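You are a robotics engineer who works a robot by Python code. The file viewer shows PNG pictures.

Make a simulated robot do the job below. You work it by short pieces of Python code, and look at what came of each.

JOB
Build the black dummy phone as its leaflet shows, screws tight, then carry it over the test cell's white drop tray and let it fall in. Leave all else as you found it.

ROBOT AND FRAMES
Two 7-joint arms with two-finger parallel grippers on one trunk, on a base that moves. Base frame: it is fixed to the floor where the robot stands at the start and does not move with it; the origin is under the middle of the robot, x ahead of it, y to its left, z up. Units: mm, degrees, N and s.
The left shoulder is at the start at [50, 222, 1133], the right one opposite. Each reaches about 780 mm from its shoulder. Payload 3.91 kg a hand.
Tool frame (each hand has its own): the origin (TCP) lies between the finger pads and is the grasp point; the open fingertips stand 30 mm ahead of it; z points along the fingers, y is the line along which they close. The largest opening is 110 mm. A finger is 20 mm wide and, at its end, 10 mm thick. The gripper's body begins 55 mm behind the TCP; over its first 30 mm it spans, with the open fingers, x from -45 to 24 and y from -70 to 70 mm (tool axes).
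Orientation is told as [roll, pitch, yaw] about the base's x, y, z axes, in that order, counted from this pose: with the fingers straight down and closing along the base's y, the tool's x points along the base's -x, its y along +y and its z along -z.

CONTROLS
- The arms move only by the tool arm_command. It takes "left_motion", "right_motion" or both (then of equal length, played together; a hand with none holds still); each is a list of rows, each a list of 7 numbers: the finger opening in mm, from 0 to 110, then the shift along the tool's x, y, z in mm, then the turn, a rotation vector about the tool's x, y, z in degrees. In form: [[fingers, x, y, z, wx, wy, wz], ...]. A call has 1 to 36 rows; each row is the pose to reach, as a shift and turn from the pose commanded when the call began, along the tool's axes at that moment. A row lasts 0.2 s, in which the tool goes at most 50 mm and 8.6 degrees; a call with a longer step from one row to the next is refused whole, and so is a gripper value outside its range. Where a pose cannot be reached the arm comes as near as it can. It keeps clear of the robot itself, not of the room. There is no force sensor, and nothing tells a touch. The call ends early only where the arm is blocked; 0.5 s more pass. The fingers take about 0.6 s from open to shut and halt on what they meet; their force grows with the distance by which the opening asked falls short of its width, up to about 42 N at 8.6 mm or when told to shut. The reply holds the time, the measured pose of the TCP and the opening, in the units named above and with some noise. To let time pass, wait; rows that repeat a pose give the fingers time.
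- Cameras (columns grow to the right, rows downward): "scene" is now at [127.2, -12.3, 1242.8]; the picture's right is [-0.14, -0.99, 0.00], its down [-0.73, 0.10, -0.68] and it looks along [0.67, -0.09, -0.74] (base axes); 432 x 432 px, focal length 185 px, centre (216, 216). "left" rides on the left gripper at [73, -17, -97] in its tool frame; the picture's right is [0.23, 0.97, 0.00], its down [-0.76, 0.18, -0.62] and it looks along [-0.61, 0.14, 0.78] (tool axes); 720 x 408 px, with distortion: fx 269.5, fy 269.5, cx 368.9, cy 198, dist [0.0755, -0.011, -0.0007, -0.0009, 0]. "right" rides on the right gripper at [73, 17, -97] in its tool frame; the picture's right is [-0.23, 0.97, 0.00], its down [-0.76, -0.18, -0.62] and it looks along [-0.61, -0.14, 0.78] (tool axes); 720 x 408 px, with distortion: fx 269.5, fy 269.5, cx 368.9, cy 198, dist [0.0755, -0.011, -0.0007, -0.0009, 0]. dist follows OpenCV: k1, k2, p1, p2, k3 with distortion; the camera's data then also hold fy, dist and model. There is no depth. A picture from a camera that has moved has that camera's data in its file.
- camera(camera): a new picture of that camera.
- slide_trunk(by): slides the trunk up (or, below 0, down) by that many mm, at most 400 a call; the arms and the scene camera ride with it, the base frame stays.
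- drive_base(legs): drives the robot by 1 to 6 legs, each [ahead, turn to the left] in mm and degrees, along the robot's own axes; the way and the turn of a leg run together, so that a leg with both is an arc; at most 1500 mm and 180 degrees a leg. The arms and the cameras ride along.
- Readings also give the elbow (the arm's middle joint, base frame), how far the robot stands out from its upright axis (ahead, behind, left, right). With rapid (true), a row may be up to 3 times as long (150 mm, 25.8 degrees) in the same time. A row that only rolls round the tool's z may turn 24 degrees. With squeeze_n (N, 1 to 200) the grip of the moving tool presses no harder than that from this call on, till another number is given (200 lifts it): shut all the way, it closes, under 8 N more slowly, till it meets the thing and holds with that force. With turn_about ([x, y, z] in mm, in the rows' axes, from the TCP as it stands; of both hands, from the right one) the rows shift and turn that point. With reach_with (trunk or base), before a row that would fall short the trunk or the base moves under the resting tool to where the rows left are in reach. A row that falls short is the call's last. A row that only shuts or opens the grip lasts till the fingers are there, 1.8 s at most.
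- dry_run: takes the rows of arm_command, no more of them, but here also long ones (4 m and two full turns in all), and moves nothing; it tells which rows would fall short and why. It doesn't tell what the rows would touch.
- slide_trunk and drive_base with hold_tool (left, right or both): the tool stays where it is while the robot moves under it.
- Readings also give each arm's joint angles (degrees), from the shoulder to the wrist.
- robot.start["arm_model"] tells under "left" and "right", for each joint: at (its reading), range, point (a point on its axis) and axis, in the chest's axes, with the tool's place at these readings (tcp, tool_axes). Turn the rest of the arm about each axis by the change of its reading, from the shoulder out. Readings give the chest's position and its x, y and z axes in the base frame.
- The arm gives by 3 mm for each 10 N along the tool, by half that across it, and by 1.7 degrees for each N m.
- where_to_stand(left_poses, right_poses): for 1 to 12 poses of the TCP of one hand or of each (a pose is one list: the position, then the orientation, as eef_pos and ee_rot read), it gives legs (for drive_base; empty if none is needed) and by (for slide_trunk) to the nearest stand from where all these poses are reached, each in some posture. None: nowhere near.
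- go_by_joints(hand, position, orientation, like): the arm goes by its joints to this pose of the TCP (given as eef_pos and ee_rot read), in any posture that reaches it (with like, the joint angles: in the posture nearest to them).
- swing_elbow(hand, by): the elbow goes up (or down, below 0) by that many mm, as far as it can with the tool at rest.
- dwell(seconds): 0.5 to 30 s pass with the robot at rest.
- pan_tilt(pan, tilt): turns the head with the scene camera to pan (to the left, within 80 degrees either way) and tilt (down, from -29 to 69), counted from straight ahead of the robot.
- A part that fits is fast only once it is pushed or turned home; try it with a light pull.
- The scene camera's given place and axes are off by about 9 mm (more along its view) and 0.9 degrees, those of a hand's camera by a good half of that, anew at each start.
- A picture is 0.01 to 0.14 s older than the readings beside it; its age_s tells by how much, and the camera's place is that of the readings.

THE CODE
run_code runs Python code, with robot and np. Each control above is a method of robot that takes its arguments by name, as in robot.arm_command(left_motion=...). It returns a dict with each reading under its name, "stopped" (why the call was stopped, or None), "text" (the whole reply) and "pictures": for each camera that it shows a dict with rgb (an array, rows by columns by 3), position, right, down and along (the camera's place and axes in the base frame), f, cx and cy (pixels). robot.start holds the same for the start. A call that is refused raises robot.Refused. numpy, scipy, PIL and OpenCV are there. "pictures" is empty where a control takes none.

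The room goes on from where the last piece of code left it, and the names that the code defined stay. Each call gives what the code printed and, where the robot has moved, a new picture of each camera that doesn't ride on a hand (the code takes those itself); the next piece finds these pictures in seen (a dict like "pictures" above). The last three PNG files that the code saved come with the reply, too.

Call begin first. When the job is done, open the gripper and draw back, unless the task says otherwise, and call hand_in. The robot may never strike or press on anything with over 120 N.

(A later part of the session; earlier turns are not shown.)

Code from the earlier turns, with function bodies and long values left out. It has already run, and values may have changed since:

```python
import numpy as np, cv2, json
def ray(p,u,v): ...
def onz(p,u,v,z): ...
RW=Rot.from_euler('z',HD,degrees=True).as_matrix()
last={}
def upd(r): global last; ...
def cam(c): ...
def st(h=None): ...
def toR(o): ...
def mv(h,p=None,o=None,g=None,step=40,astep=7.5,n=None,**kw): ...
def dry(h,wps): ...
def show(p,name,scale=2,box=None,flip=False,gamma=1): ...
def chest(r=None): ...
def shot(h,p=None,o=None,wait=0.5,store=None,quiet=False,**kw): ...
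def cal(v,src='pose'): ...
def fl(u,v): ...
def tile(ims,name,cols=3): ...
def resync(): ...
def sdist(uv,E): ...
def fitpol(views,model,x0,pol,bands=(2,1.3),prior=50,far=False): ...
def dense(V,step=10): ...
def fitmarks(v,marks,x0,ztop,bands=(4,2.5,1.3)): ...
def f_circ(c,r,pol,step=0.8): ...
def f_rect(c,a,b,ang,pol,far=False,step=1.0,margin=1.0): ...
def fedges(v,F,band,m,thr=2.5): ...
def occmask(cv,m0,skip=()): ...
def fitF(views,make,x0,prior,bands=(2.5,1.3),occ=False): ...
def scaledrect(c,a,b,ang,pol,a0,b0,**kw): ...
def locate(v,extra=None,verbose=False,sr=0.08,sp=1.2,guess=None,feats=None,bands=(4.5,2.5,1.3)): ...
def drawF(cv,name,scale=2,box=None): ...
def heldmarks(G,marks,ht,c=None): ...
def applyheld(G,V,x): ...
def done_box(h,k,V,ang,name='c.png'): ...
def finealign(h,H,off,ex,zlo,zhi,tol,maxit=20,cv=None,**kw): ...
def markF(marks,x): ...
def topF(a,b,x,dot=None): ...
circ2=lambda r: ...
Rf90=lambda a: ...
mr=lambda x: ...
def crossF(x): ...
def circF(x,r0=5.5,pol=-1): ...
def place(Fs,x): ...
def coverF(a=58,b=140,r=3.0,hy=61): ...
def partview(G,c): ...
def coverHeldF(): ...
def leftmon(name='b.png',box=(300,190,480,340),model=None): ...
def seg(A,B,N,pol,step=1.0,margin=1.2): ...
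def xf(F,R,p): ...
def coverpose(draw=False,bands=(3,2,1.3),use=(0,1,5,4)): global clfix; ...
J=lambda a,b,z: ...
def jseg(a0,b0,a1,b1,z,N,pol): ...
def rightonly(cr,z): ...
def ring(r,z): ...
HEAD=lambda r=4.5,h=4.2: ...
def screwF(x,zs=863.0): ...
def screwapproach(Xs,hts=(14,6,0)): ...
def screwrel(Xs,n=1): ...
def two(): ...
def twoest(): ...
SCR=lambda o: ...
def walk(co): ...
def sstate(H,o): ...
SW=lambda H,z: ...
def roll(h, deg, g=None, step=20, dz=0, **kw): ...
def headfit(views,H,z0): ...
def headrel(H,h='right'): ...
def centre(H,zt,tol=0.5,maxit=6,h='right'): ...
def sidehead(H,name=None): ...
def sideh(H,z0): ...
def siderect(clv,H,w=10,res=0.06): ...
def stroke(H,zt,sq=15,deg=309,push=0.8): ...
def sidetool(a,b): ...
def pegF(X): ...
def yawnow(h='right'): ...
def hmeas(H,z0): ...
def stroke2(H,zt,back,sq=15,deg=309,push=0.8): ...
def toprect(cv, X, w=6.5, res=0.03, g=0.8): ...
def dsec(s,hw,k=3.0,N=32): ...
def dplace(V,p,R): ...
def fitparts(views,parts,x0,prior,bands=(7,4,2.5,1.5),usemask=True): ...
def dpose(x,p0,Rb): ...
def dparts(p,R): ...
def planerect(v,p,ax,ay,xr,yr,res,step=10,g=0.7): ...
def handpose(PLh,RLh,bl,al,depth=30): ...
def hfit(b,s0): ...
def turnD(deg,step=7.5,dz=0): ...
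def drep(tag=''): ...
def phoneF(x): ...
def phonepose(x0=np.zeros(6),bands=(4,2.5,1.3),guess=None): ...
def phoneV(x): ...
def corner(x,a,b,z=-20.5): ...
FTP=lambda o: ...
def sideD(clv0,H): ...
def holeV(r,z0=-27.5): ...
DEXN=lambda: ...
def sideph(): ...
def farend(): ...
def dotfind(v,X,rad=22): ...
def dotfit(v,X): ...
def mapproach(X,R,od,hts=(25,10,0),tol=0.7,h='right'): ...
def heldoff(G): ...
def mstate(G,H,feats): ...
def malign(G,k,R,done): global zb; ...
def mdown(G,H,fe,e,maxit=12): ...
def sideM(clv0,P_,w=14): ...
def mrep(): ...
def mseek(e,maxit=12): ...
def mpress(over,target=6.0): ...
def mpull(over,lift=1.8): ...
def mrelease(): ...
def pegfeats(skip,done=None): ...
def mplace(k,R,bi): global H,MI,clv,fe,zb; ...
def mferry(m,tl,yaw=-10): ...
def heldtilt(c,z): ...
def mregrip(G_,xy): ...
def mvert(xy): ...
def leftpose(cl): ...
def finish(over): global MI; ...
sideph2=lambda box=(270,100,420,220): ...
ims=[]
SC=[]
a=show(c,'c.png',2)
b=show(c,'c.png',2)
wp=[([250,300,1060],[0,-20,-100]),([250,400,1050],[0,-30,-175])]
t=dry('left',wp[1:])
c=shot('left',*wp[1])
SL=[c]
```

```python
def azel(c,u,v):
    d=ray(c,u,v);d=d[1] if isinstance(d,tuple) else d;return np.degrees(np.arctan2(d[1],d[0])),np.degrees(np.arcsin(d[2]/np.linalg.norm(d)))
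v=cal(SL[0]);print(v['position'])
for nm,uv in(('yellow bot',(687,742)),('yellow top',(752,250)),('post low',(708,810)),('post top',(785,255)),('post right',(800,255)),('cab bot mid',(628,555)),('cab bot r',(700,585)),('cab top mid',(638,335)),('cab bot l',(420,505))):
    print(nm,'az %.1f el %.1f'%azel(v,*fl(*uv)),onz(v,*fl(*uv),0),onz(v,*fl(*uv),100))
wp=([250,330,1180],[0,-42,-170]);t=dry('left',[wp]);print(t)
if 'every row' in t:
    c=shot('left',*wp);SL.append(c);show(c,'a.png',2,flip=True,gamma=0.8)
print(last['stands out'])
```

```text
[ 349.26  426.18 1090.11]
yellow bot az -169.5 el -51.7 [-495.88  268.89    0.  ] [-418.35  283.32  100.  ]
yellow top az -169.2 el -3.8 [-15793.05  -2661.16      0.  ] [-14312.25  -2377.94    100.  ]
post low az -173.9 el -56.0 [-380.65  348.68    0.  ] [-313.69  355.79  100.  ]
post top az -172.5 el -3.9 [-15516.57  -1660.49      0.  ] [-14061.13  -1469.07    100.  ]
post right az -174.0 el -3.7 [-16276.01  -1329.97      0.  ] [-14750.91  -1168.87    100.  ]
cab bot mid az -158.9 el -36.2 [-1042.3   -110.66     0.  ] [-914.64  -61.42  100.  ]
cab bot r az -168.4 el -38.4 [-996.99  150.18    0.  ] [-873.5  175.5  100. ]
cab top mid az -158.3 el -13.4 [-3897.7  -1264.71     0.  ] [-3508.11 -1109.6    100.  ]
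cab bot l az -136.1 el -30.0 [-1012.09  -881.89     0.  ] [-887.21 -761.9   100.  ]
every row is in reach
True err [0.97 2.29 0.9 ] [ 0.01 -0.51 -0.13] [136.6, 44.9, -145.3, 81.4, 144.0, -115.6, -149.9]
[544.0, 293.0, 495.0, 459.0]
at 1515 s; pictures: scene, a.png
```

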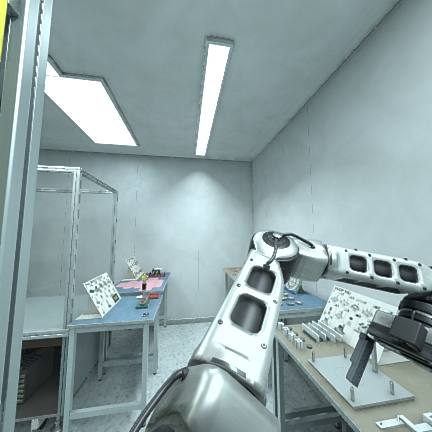

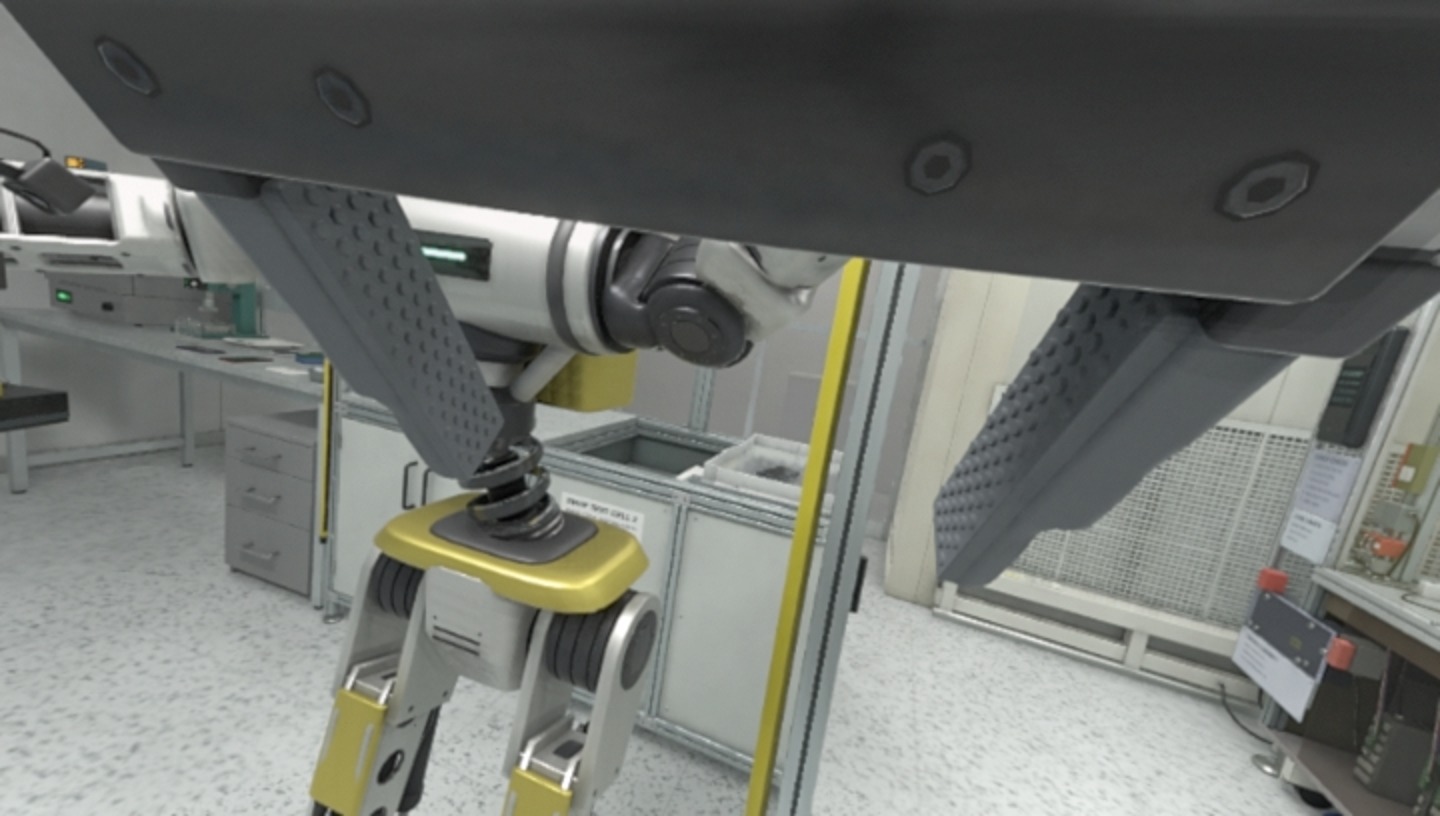

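```python
for w in(([250,380,1060],[0,-30,-175]),([250,300,1060],[0,-20,-100]),([235,190,1070],[0,-20,-30])):
    t=dry('left',[w]);assert 'every row' in t,t
    assert mv('left',*w)
print(last['stands out']);st('left')
upd(robot.pan_tilt(pan=-30,tilt=35))
def base(): 
    x,y,h=last['robot x, y, heading'];return np.r_[(RW.T@[x,y,0])[:2],h+20.9]
r=upd(robot.drive_base(legs=[[205,0]]));print(r['stopped'],base(),r['stands out']);assert not r['stopped']
r=upd(robot.drive_base(legs=[[0,-45]]));print(r['stopped'],base());assert not r['stopped']
r=upd(robot.drive_base(legs=[[0,-45]]));print(r['stopped'],base(),r['right_opening'])
ims=[]
for pan in(0,-80):
    upd(robot.pan_tilt(pan=pan,tilt=30));c=cam('scene');SC.append(c);ims.append(show(c,'c.png',2))
tile(ims,'a.png',2)
```

```text
[398.0, 293.0, 546.0, 459.0]
left W [ 234.9   190.21 1070.4 ] rpy [ -0.2 -19.9 -30. ] open 109.9 q [126.0, 64.1, -121.4, 138.5, 87.7, -64.9, 43.5] elb [  60.89  483.32 1295.8 ]
t 1521.8 stopped None
None [87.54  0.89 -0.4 ] [399.0, 293.0, 547.0, 459.0]
None [ 89.96   1.28 -46.  ]
None [ 87.95   0.94 -91.5 ] 57.6
at 1556 s; pictures: scene, c.png, a.png
```

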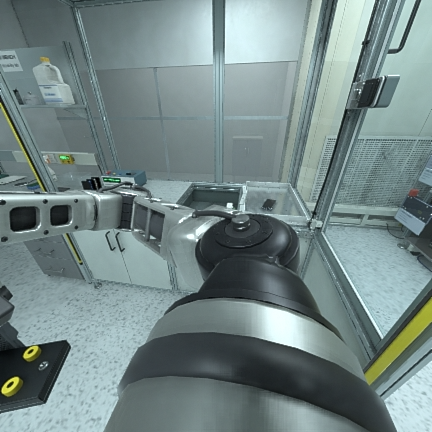

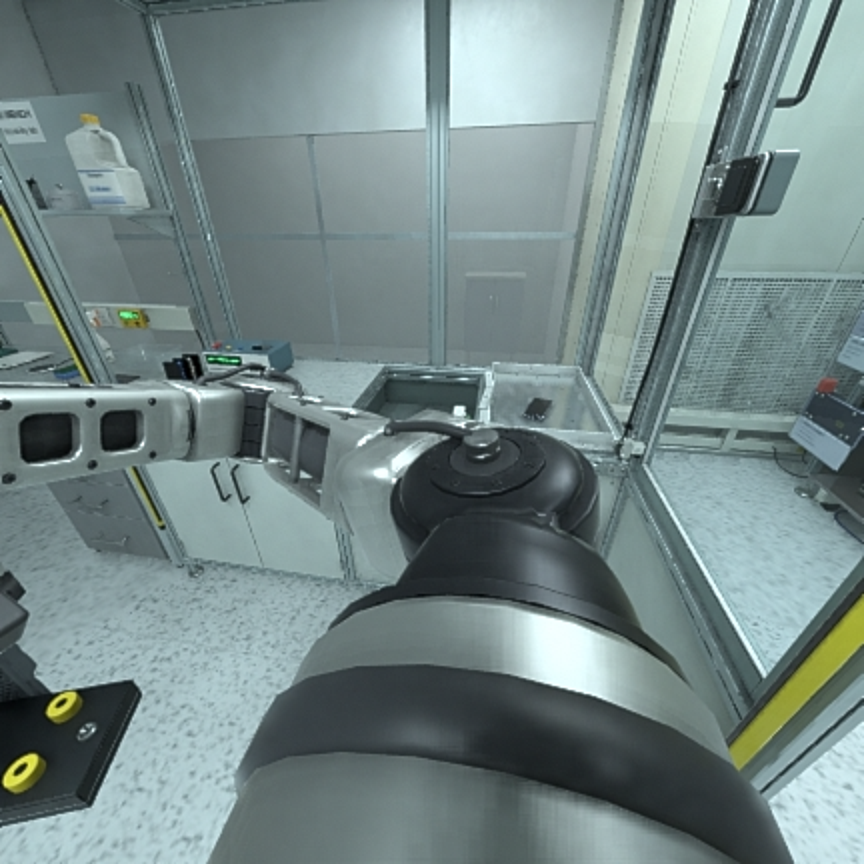

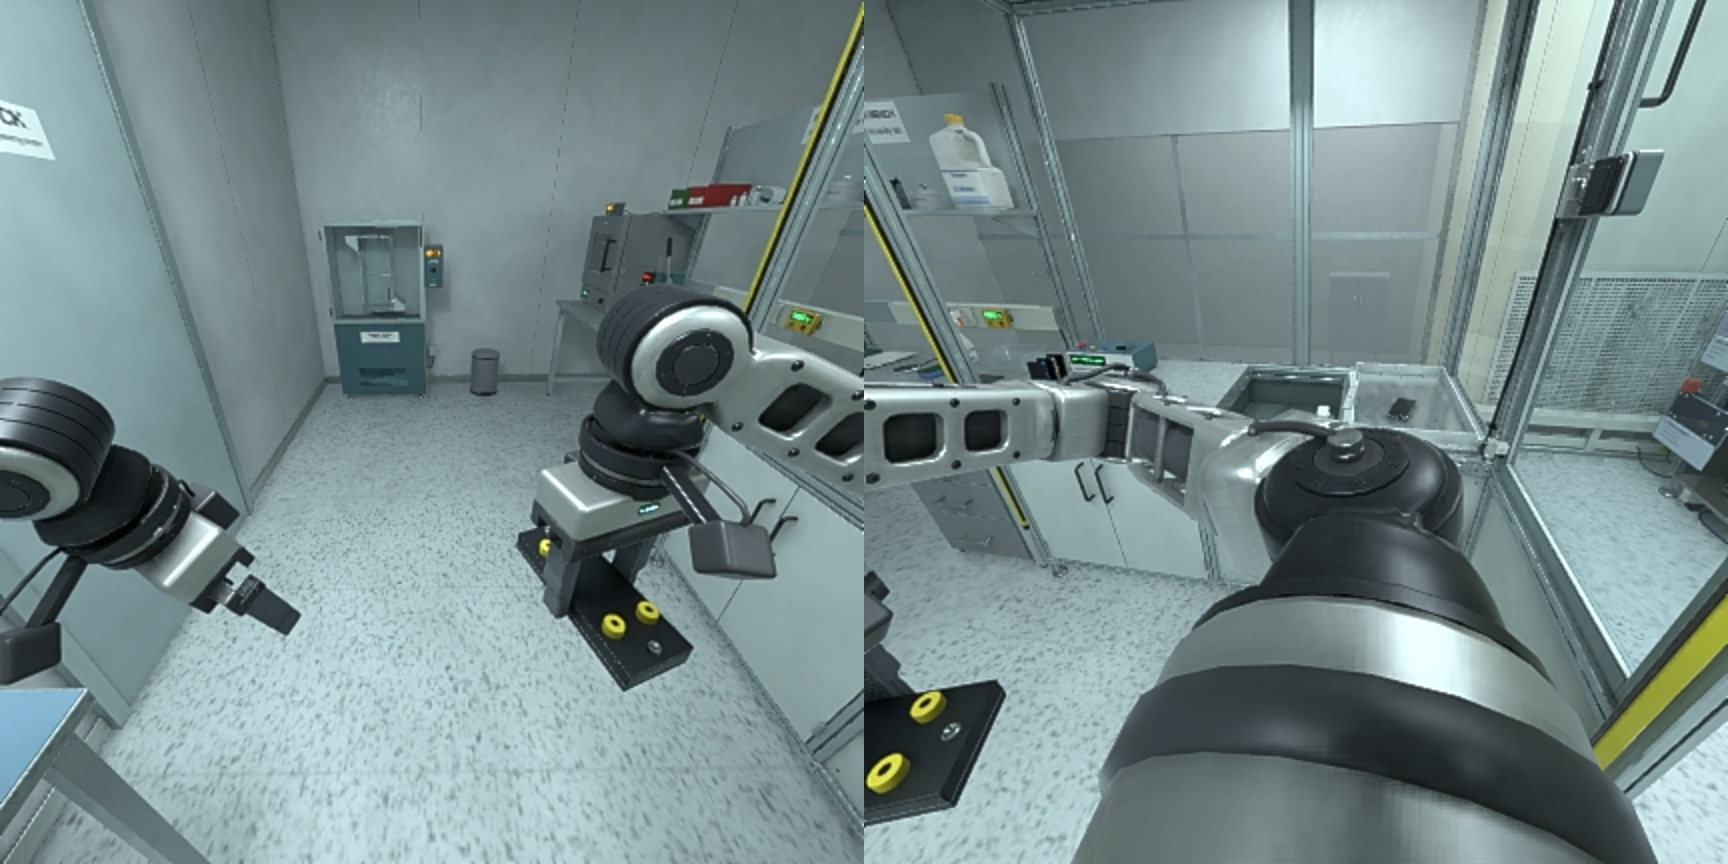

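```python
r=upd(robot.drive_base(legs=[[150,0],[280,-88.5]]));print(r['stopped'],base(),r['right_opening'],r['stands out']);resync()
ims=[]
for pan,tl in((-15,25),(-15,50)):
    upd(robot.pan_tilt(pan=pan,tilt=tl));c=cam('scene');SC.append(c);ims.append(show(c,'c.png',2))
tile(ims,'a.png',2);st()
```

```text
None [ -95.04 -322.95  181.  ] 57.6 [398.0, 293.0, 547.0, 459.0]
left W [-445.69 -519.26 1070.4 ] rpy [ -0.3 -20.  150.8] open 109.9 q [125.9, 64.1, -121.4, 138.4, 87.7, -64.8, 43.2] elb [-266.48 -810.27 1295.2 ]
right W [-436.91 -200.24 1102.5 ] rpy [   0.4    0.2 -158.9] open 57.6 q [78.3, 37.6, -61.2, 124.1, 94.9, -112.8, 64.9] elb [-397.63   62.14 1178.9 ]
t 1581.9 stopped None
at 1582 s; pictures: scene, c.png, a.png
```

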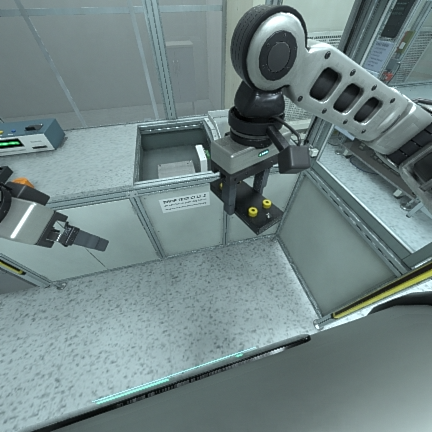

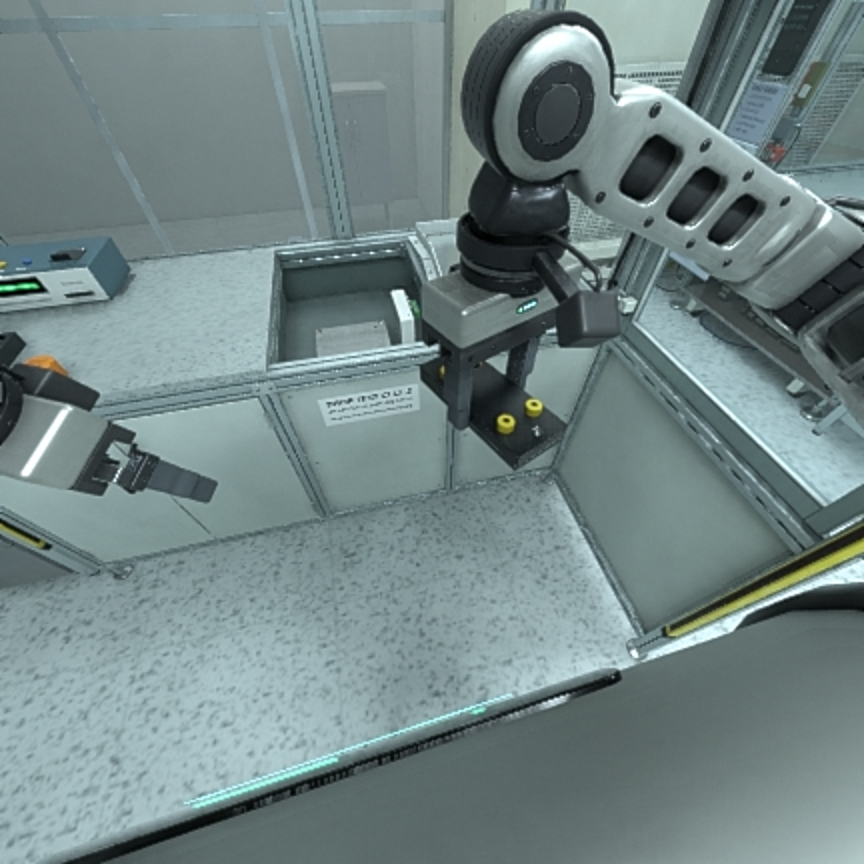

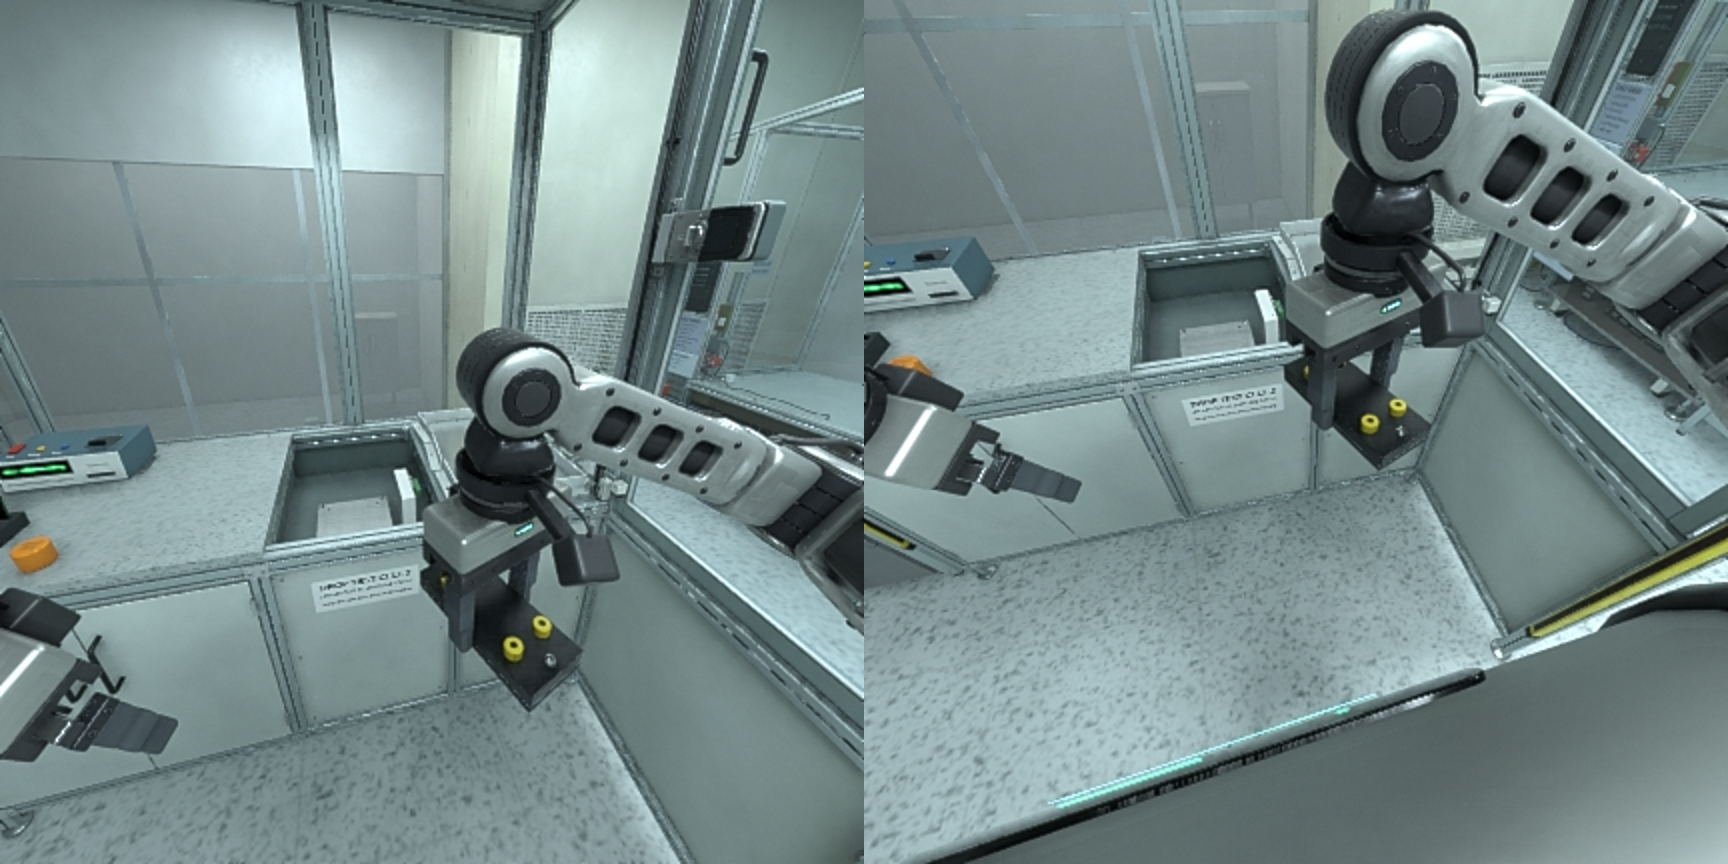

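```python
c=SC[-1]
for nm,uv in(('left foot',(122,575)),('post foot',(635,652))): print(nm,onz(c,uv[0]/2,uv[1]/2,0))
for nm,uv in(('right corner',(555,478)),('mid',(325,518))): print(nm,onz(c,uv[0]/2,uv[1]/2,0),onz(c,uv[0]/2,uv[1]/2,80))
w=([-470,-330,1030],[0,0,-159]);t=dry('right',[w]);print(t);assert 'every row' in t
w2=([-420,-600,1070],[0,-20,170]);t=dry('left',[w2]);print(t);assert 'every row' in t
mv('left',*w2);mv('right',*w,step=25)
upd(robot.pan_tilt(pan=-20,tilt=30));c=cam('scene');SC.append(c);show(c,'a.png',2.5);show(c,'b.png',6,box=(140,130,330,270));print(last['stands out'])
```

```text
left foot [ -929.93 -1250.86     0.  ]
post foot [-275.79  362.73    0.  ]
right corner [-924.31  411.63    0.  ] [-881.89  368.43   80.  ]
mid [-976.38 -542.77    0.  ] [-930.82 -528.29   80.  ]
every row is in reach
every row is in reach
[416.0, 293.0, 579.0, 337.0]
at 1586 s; pictures: scene, a.png, b.png
```

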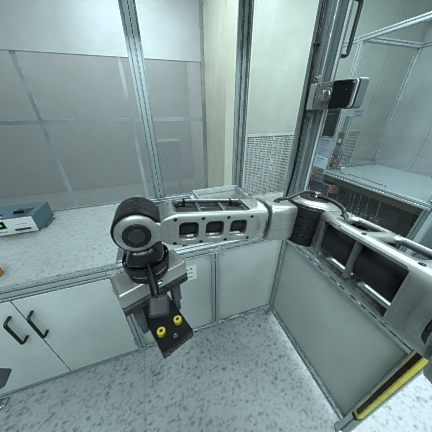

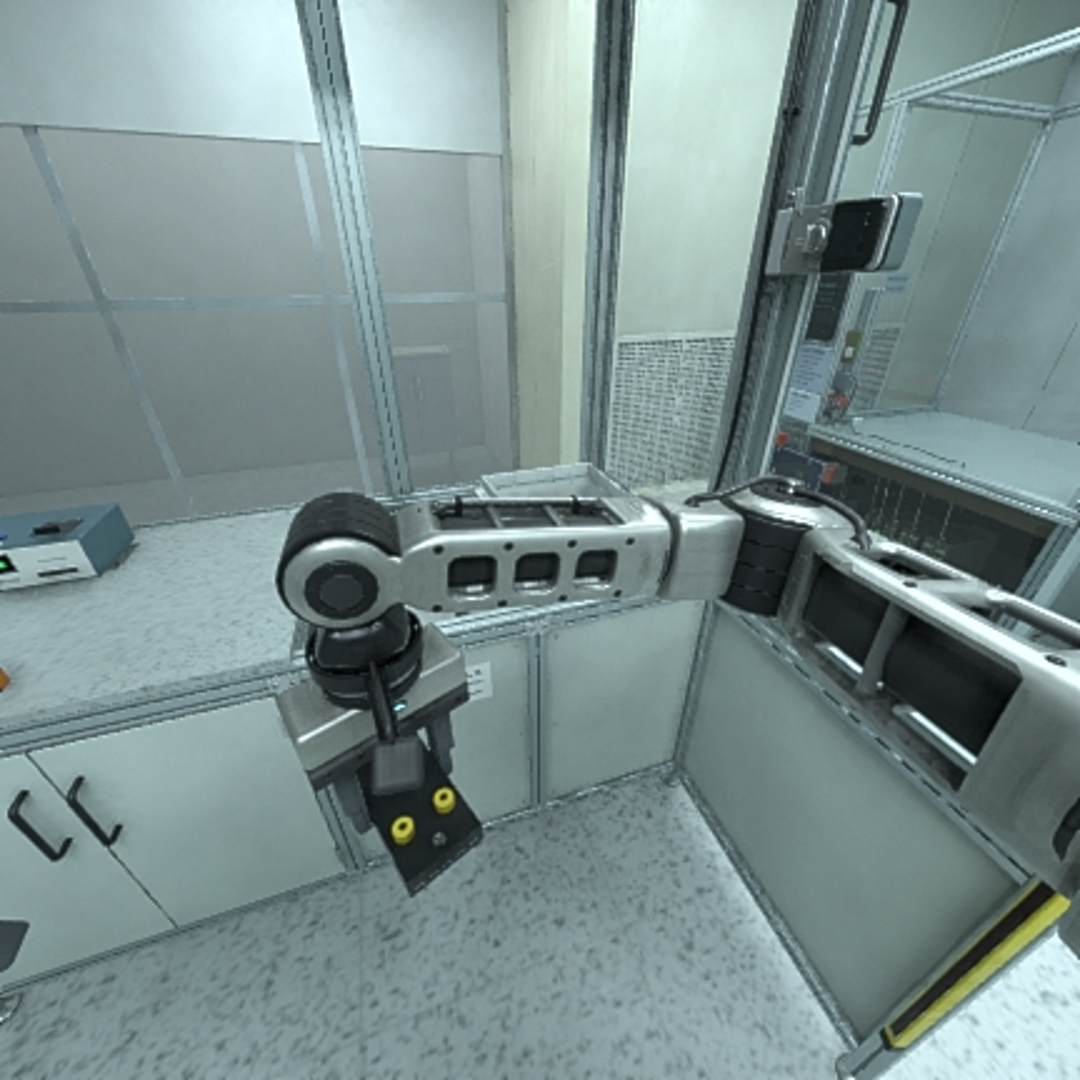

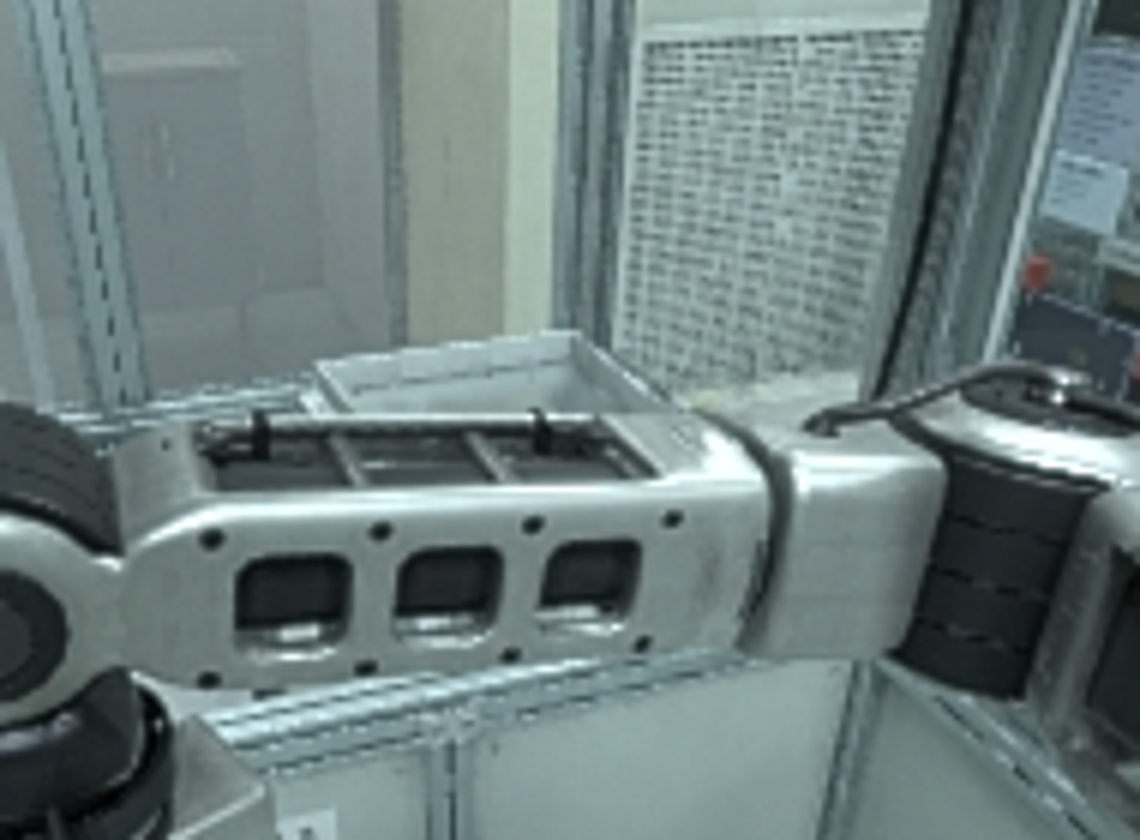

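```python
w=([-450,-250,890],[0,0,-159]);t=dry('right',[w]);print(t);assert 'every row' in t
mv('right',*w,step=25)
c=cam('scene');SC.append(c);show(c,'b.png',6,box=(110,140,300,280))
w2=([-640,-470,1190],[0,-33,152]);t=dry('left',[w2]);print(t);assert 'every row' in t
c=shot('left',*w2);SL.append(c);show(c,'a.png',2,flip=True,gamma=0.9);print(last['stands out'])
```

```text
every row is in reach
every row is in reach
True err [ 1.79  1.07 -2.3 ] [ 0.02  0.22 -0.15] [121.2, 40.6, -108.1, 95.7, 99.3, -60.6, 26.3]
[594.0, 293.0, 471.0, 419.0]
at 1591 s; pictures: scene, b.png, a.png
```

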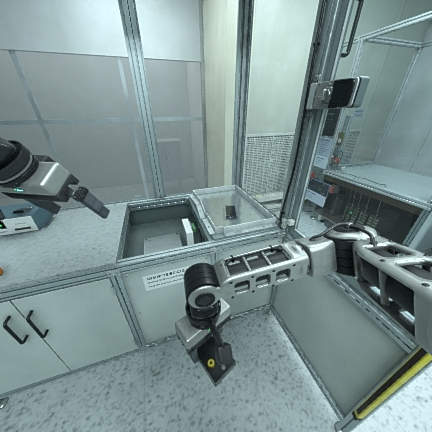

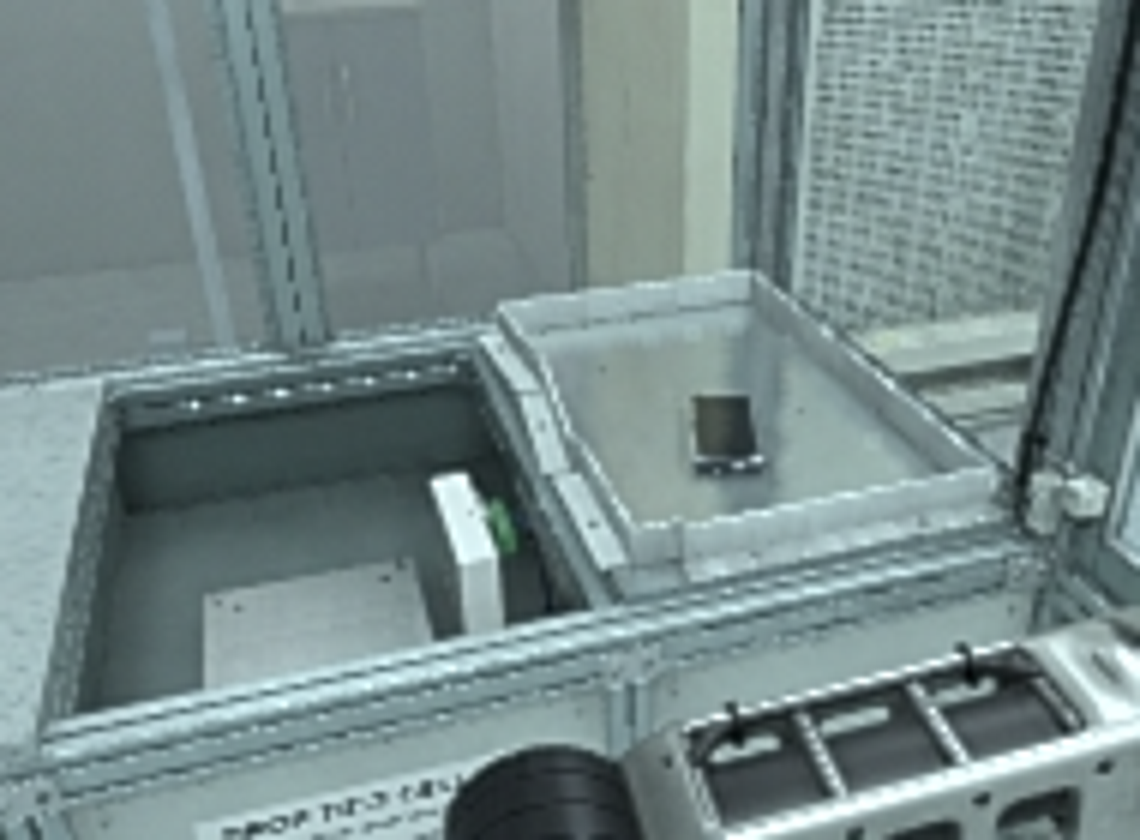

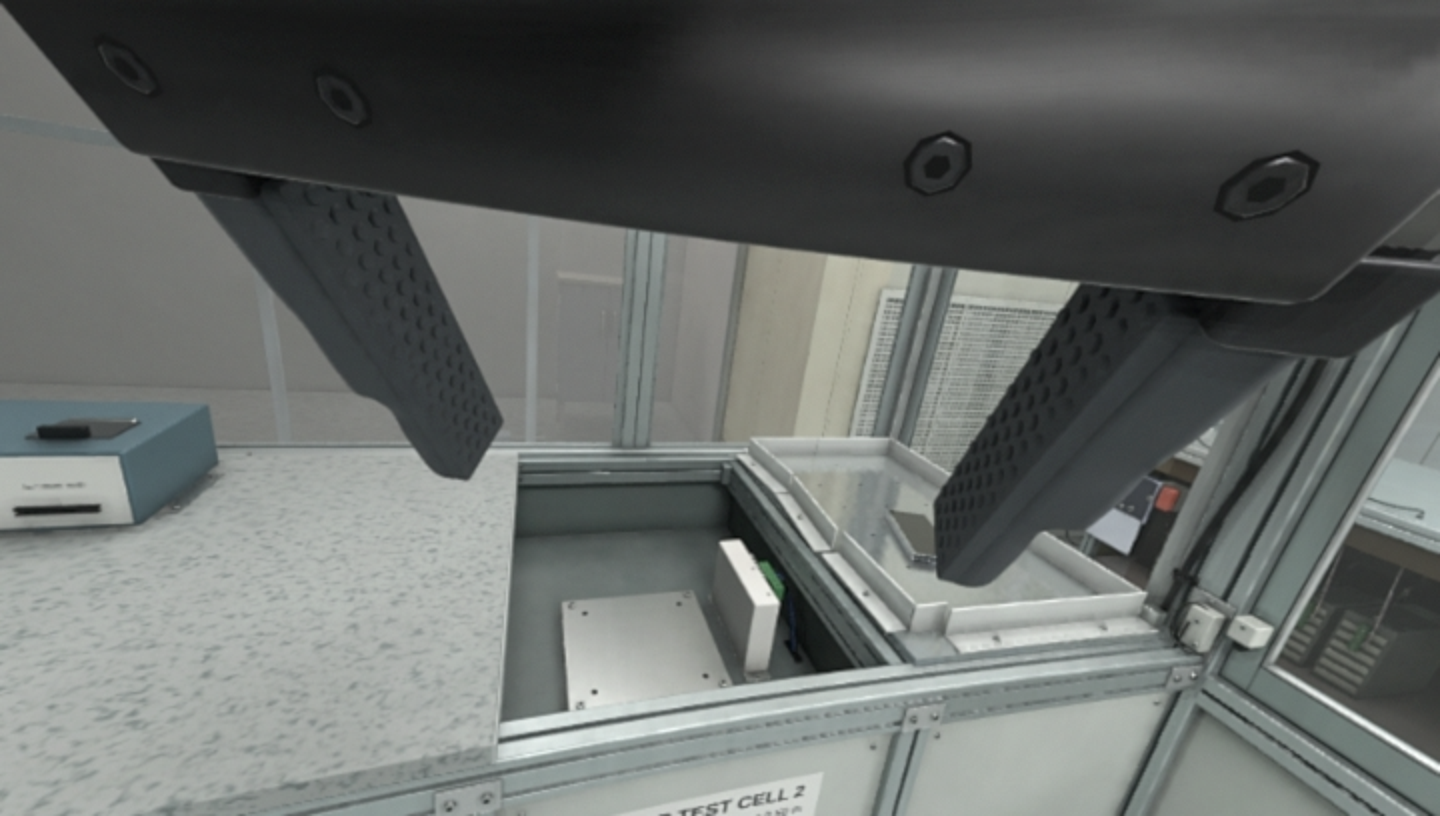

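```python
w2=([-740,-400,830],[0,-30,172]);t=dry('left',[([-640,-450,1000],[0,-30,165]),w2]);print(t)
if 'every row' not in t:
    w2=([-700,-420,880],[0,-25,172]);t=dry('left',[([-640,-450,1000],[0,-30,165]),w2]);print(t);assert 'every row' in t
mv('left',[-640,-450,1000],[0,-30,165]);c=shot('left',*w2);SL.append(c);show(c,'a.png',2,flip=True,gamma=0.9)
```

```text
every row is in reach
True err [2.12 1.77 1.3 ] [0.03 0.2  0.1 ] [76.2, 3.8, -118.2, 42.6, 77.3, -36.4, 47.5]
at 1594 s; pictures: scene, a.png
```

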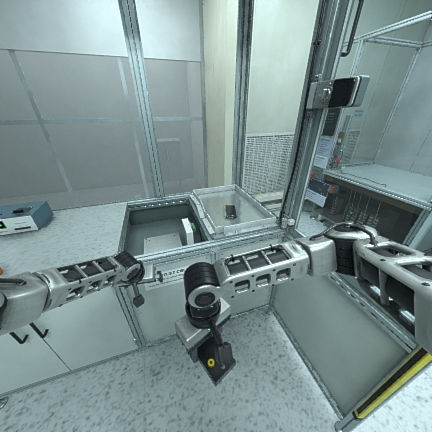

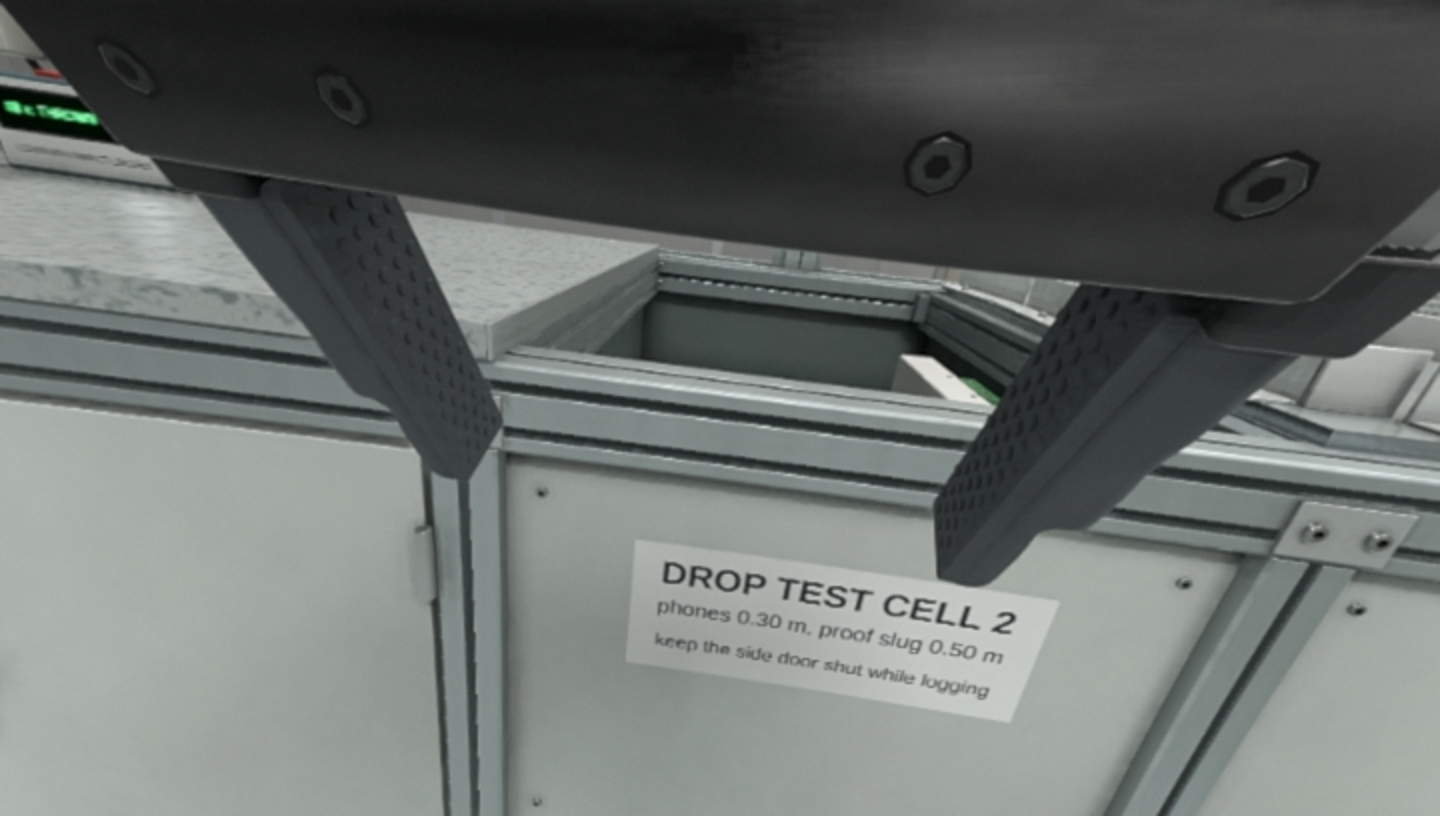

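```python
mv('left',[-640,-450,1000],[0,-30,165]);mv('left',[-450,-520,1150],[0,-20,165])
vS=SC[-1];vL2=cal(SL[2])
sc=lambda u,v:(110+(u+.5)/6-.5,140+(v+.5)/6-.5)
def tri2(obs):
    A=np.zeros((3,3));b=np.zeros(3);ds=[]
    for v,uv in obs:
        d=ray(v,*uv);d=d[1] if isinstance(d,tuple) else d;d=d/np.linalg.norm(d);M=np.eye(3)-np.outer(d,d);A+=M;b+=M@v['position'];ds.append((M,v['position']))
    X=np.linalg.solve(A,b);return X,[round(float(np.linalg.norm(M@(X-p))),1) for M,p in ds]
for nm,a,b in(('far-left',(500,305),(752,440)),('far-right',(752,272),(892,438)),('near-right',(997,468),(1147,594)),('near-left',(635,527),(915,604)),('phone far-left',(695,397),(890,510)),('phone near-left',(697,460),(913,558)),('counter corner',(40,745),(497,748))):
    print(nm,tri2([(vS,sc(*a)),(vL2,fl(*b))]))
print(last['stands out'],base(),chest()[0])
```

```text
far-left (array([-1565.85,   -16.12,   812.17]), [0.5, 0.5])
far-right (array([-1539.46,   327.9 ,   826.45]), [1.7, 1.7])
near-right (array([-978.58,  328.65,  823.44]), [2.8, 2.8])
near-left (array([-1003.1 ,   -26.04,   818.42]), [3.0, 3.0])
phone far-left (array([-1273.02,   139.29,   792.54]), [0.4, 0.4])
phone near-left (array([-1143.64,    89.97,   785.71]), [4.4, 4.4])
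counter corner (array([-947.03, -511.53,  764.68]), [5.8, 5.8])
[395.0, 293.0, 538.0, 418.0] [ -95.14 -322.99  181.  ] [ -99.26 -325.1  1217.1 ]
at 1598 s; pictures: scene
```

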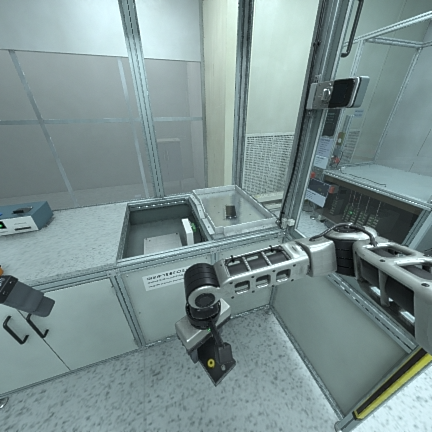

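```python
w=([-440,-260,1100],[0,0,-150]);t=dry('right',[w]);print(t);assert 'every row' in t
mv('right',*w,step=25);print(last['stands out'])
r=upd(robot.drive_base(legs=[[0,-13],[425,0]]));print(r['stopped'],base(),r['stands out']);assert not r['stopped']
r=upd(robot.drive_base(legs=[[0,182-base()[2]%360]]));print(r['stopped'],base(),r['right_opening']);resync()
upd(robot.pan_tilt(pan=-20,tilt=45));c=cam('scene');SC.append(c);show(c,'a.png',2.3);st()
```

```text
every row is in reach
[390.0, 293.0, 537.0, 412.0]
None [-514.28 -234.49  168.3 ] [390.0, 293.0, 537.0, 412.0]
None [-512.11 -234.3   182.6 ] 57.6
left W [-860.35 -445.86 1151.2 ] rpy [  0.  -20.  166.2] open 109.9 q [137.2, 60.6, -114.7, 134.0, 101.6, -76.0, 54.3] elb [-661.97 -714.78 1332.3 ]
right W [-856.19 -181.48 1103.  ] rpy [  -0.1    0.  -148.7] open 57.6 q [94.1, 29.4, -79.0, 118.1, 99.5, -99.8, 60.8] elb [-846.16  102.27 1244.4 ]
t 1623.8 stopped None
at 1624 s; pictures: scene, a.png
```

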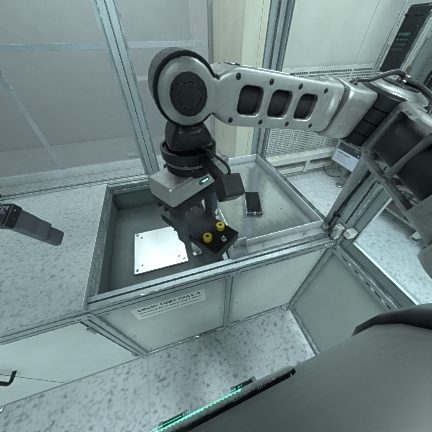

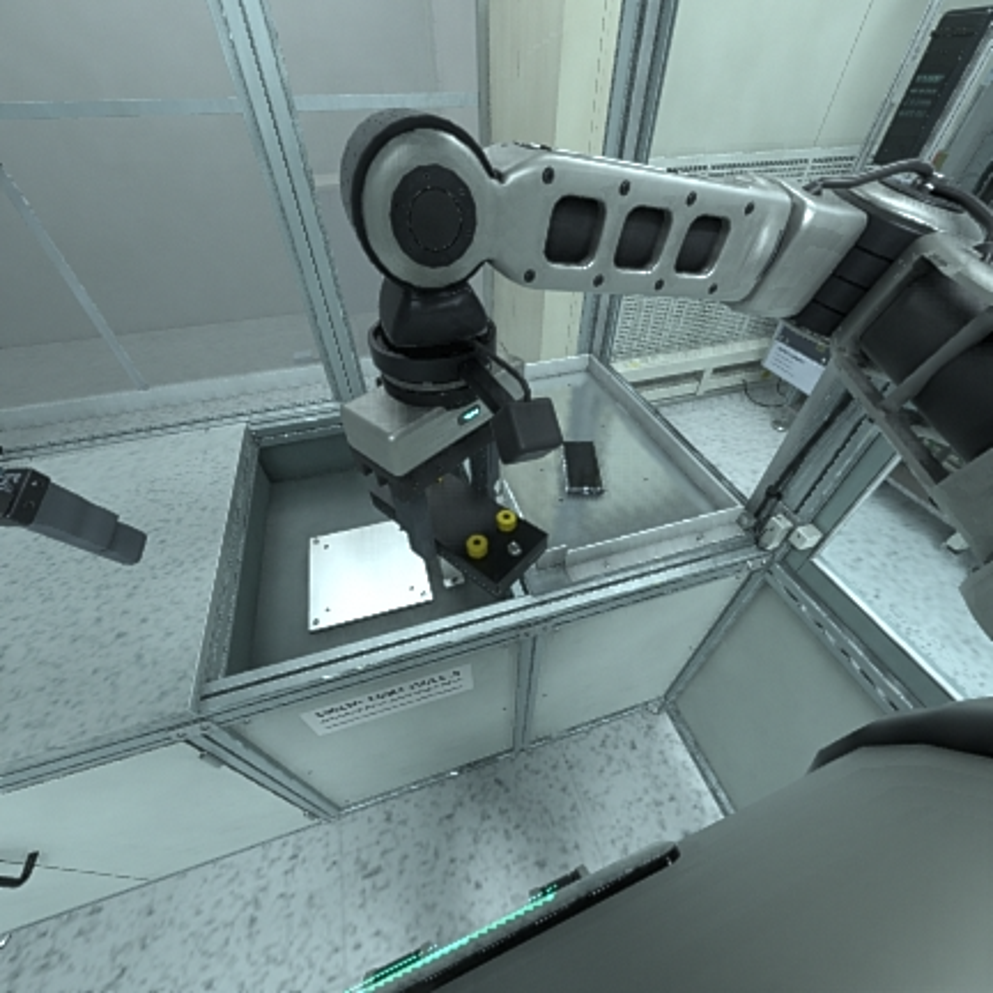

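```python
for i,c in enumerate(SC): print(i,c['position'],c['along'])
vA=SC[5];vB=SC[8]
for nm,a,b in(('plate left bottom',(692,218),(767,274)),('plate left top',(705,163),(780,210)),('box right top',(798,152),(921,194)),('box right bottom',(775,213),(900,270))):
    print(nm,tri2([(vA,(a[0]/2,a[1]/2)),(vB,(b[0]/2.5,b[1]/2.5))]))
TG=np.array([-1062,100,1110.]);RT=toR([0,0,-90])
print(dry('right',[([-960,-60,1110],[0,0,-120]),(TG,RT)]))
```

```text
0 [ -56.99  101.02 1352.8 ] [ 0.15  0.85 -0.5 ]
1 [ -57.9   -98.97 1352.8 ] [ 0.15 -0.85 -0.5 ]
2 [ -61.96   73.11 1306.2 ] [ 0.09  0.49 -0.87]
3 [ -57.21   99.65 1416.5 ] [0.18 0.98 0.09]
4 [  85.72 -141.21 1356.8 ] [-0.02 -0.87 -0.5 ]
5 [ -12.14  -54.84 1356.8 ] [-0.86 -0.13 -0.5 ]
6 [-240.23 -298.76 1365.6 ] [-0.88  0.22 -0.42]
7 [-222.34 -303.27 1323.8 ] [-0.62  0.16 -0.77]
8 [-235.63 -290.9  1358.3 ] [-0.82  0.29 -0.5 ]
9 [-235.59 -290.99 1359.2 ] [-0.82  0.29 -0.5 ]
10 [-641.35 -210.65 1331.  ] [-0.67  0.22 -0.71]
plate left bottom (array([-905.82,  318.99, 1357.24]), [0.0, 0.0])
plate left top (array([-895.33,  308.43, 1440.33]), [2.6, 2.6])
box right top (array([-724.38,  354.18, 1437.94]), [1.0, 1.0])
box right bottom (array([-716.87,  351.54, 1362.66]), [0.9, 0.9])
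every row is in reach
at 1624 s; pictures: scene
```

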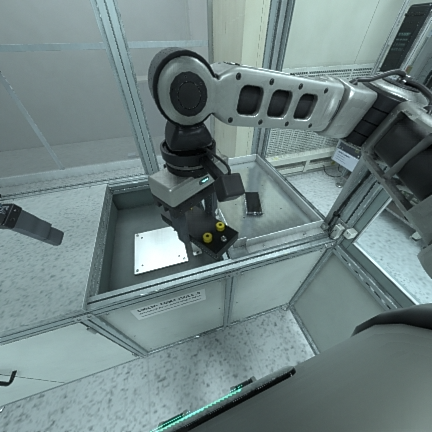

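```python
TVW=[]
for w in(([-940,-110,1110],[0,0,-160]),([-1020,-30,1110],[0,0,-160]),([-1055,60,1110],[0,0,-125])):
    t=dry('right',[w]);assert 'every row' in t,t
    assert mv('right',*w,step=20);e=RW.T@np.array(last['right_elbow']);print('elbow',e);assert e[1]<235
    shot('right',wait=0.5,store=TVW,quiet=True)
show(TVW[1],'a.png',2,flip=True,gamma=0.9);show(TVW[2],'b.png',2,flip=True,gamma=0.9)
```

```text
elbow [-823.07  148.34 1238.  ]
elbow [-812.07  161.85 1237.5 ]
elbow [-798.02  178.03 1233.5 ]
at 1631 s; pictures: scene, a.png, b.png
```

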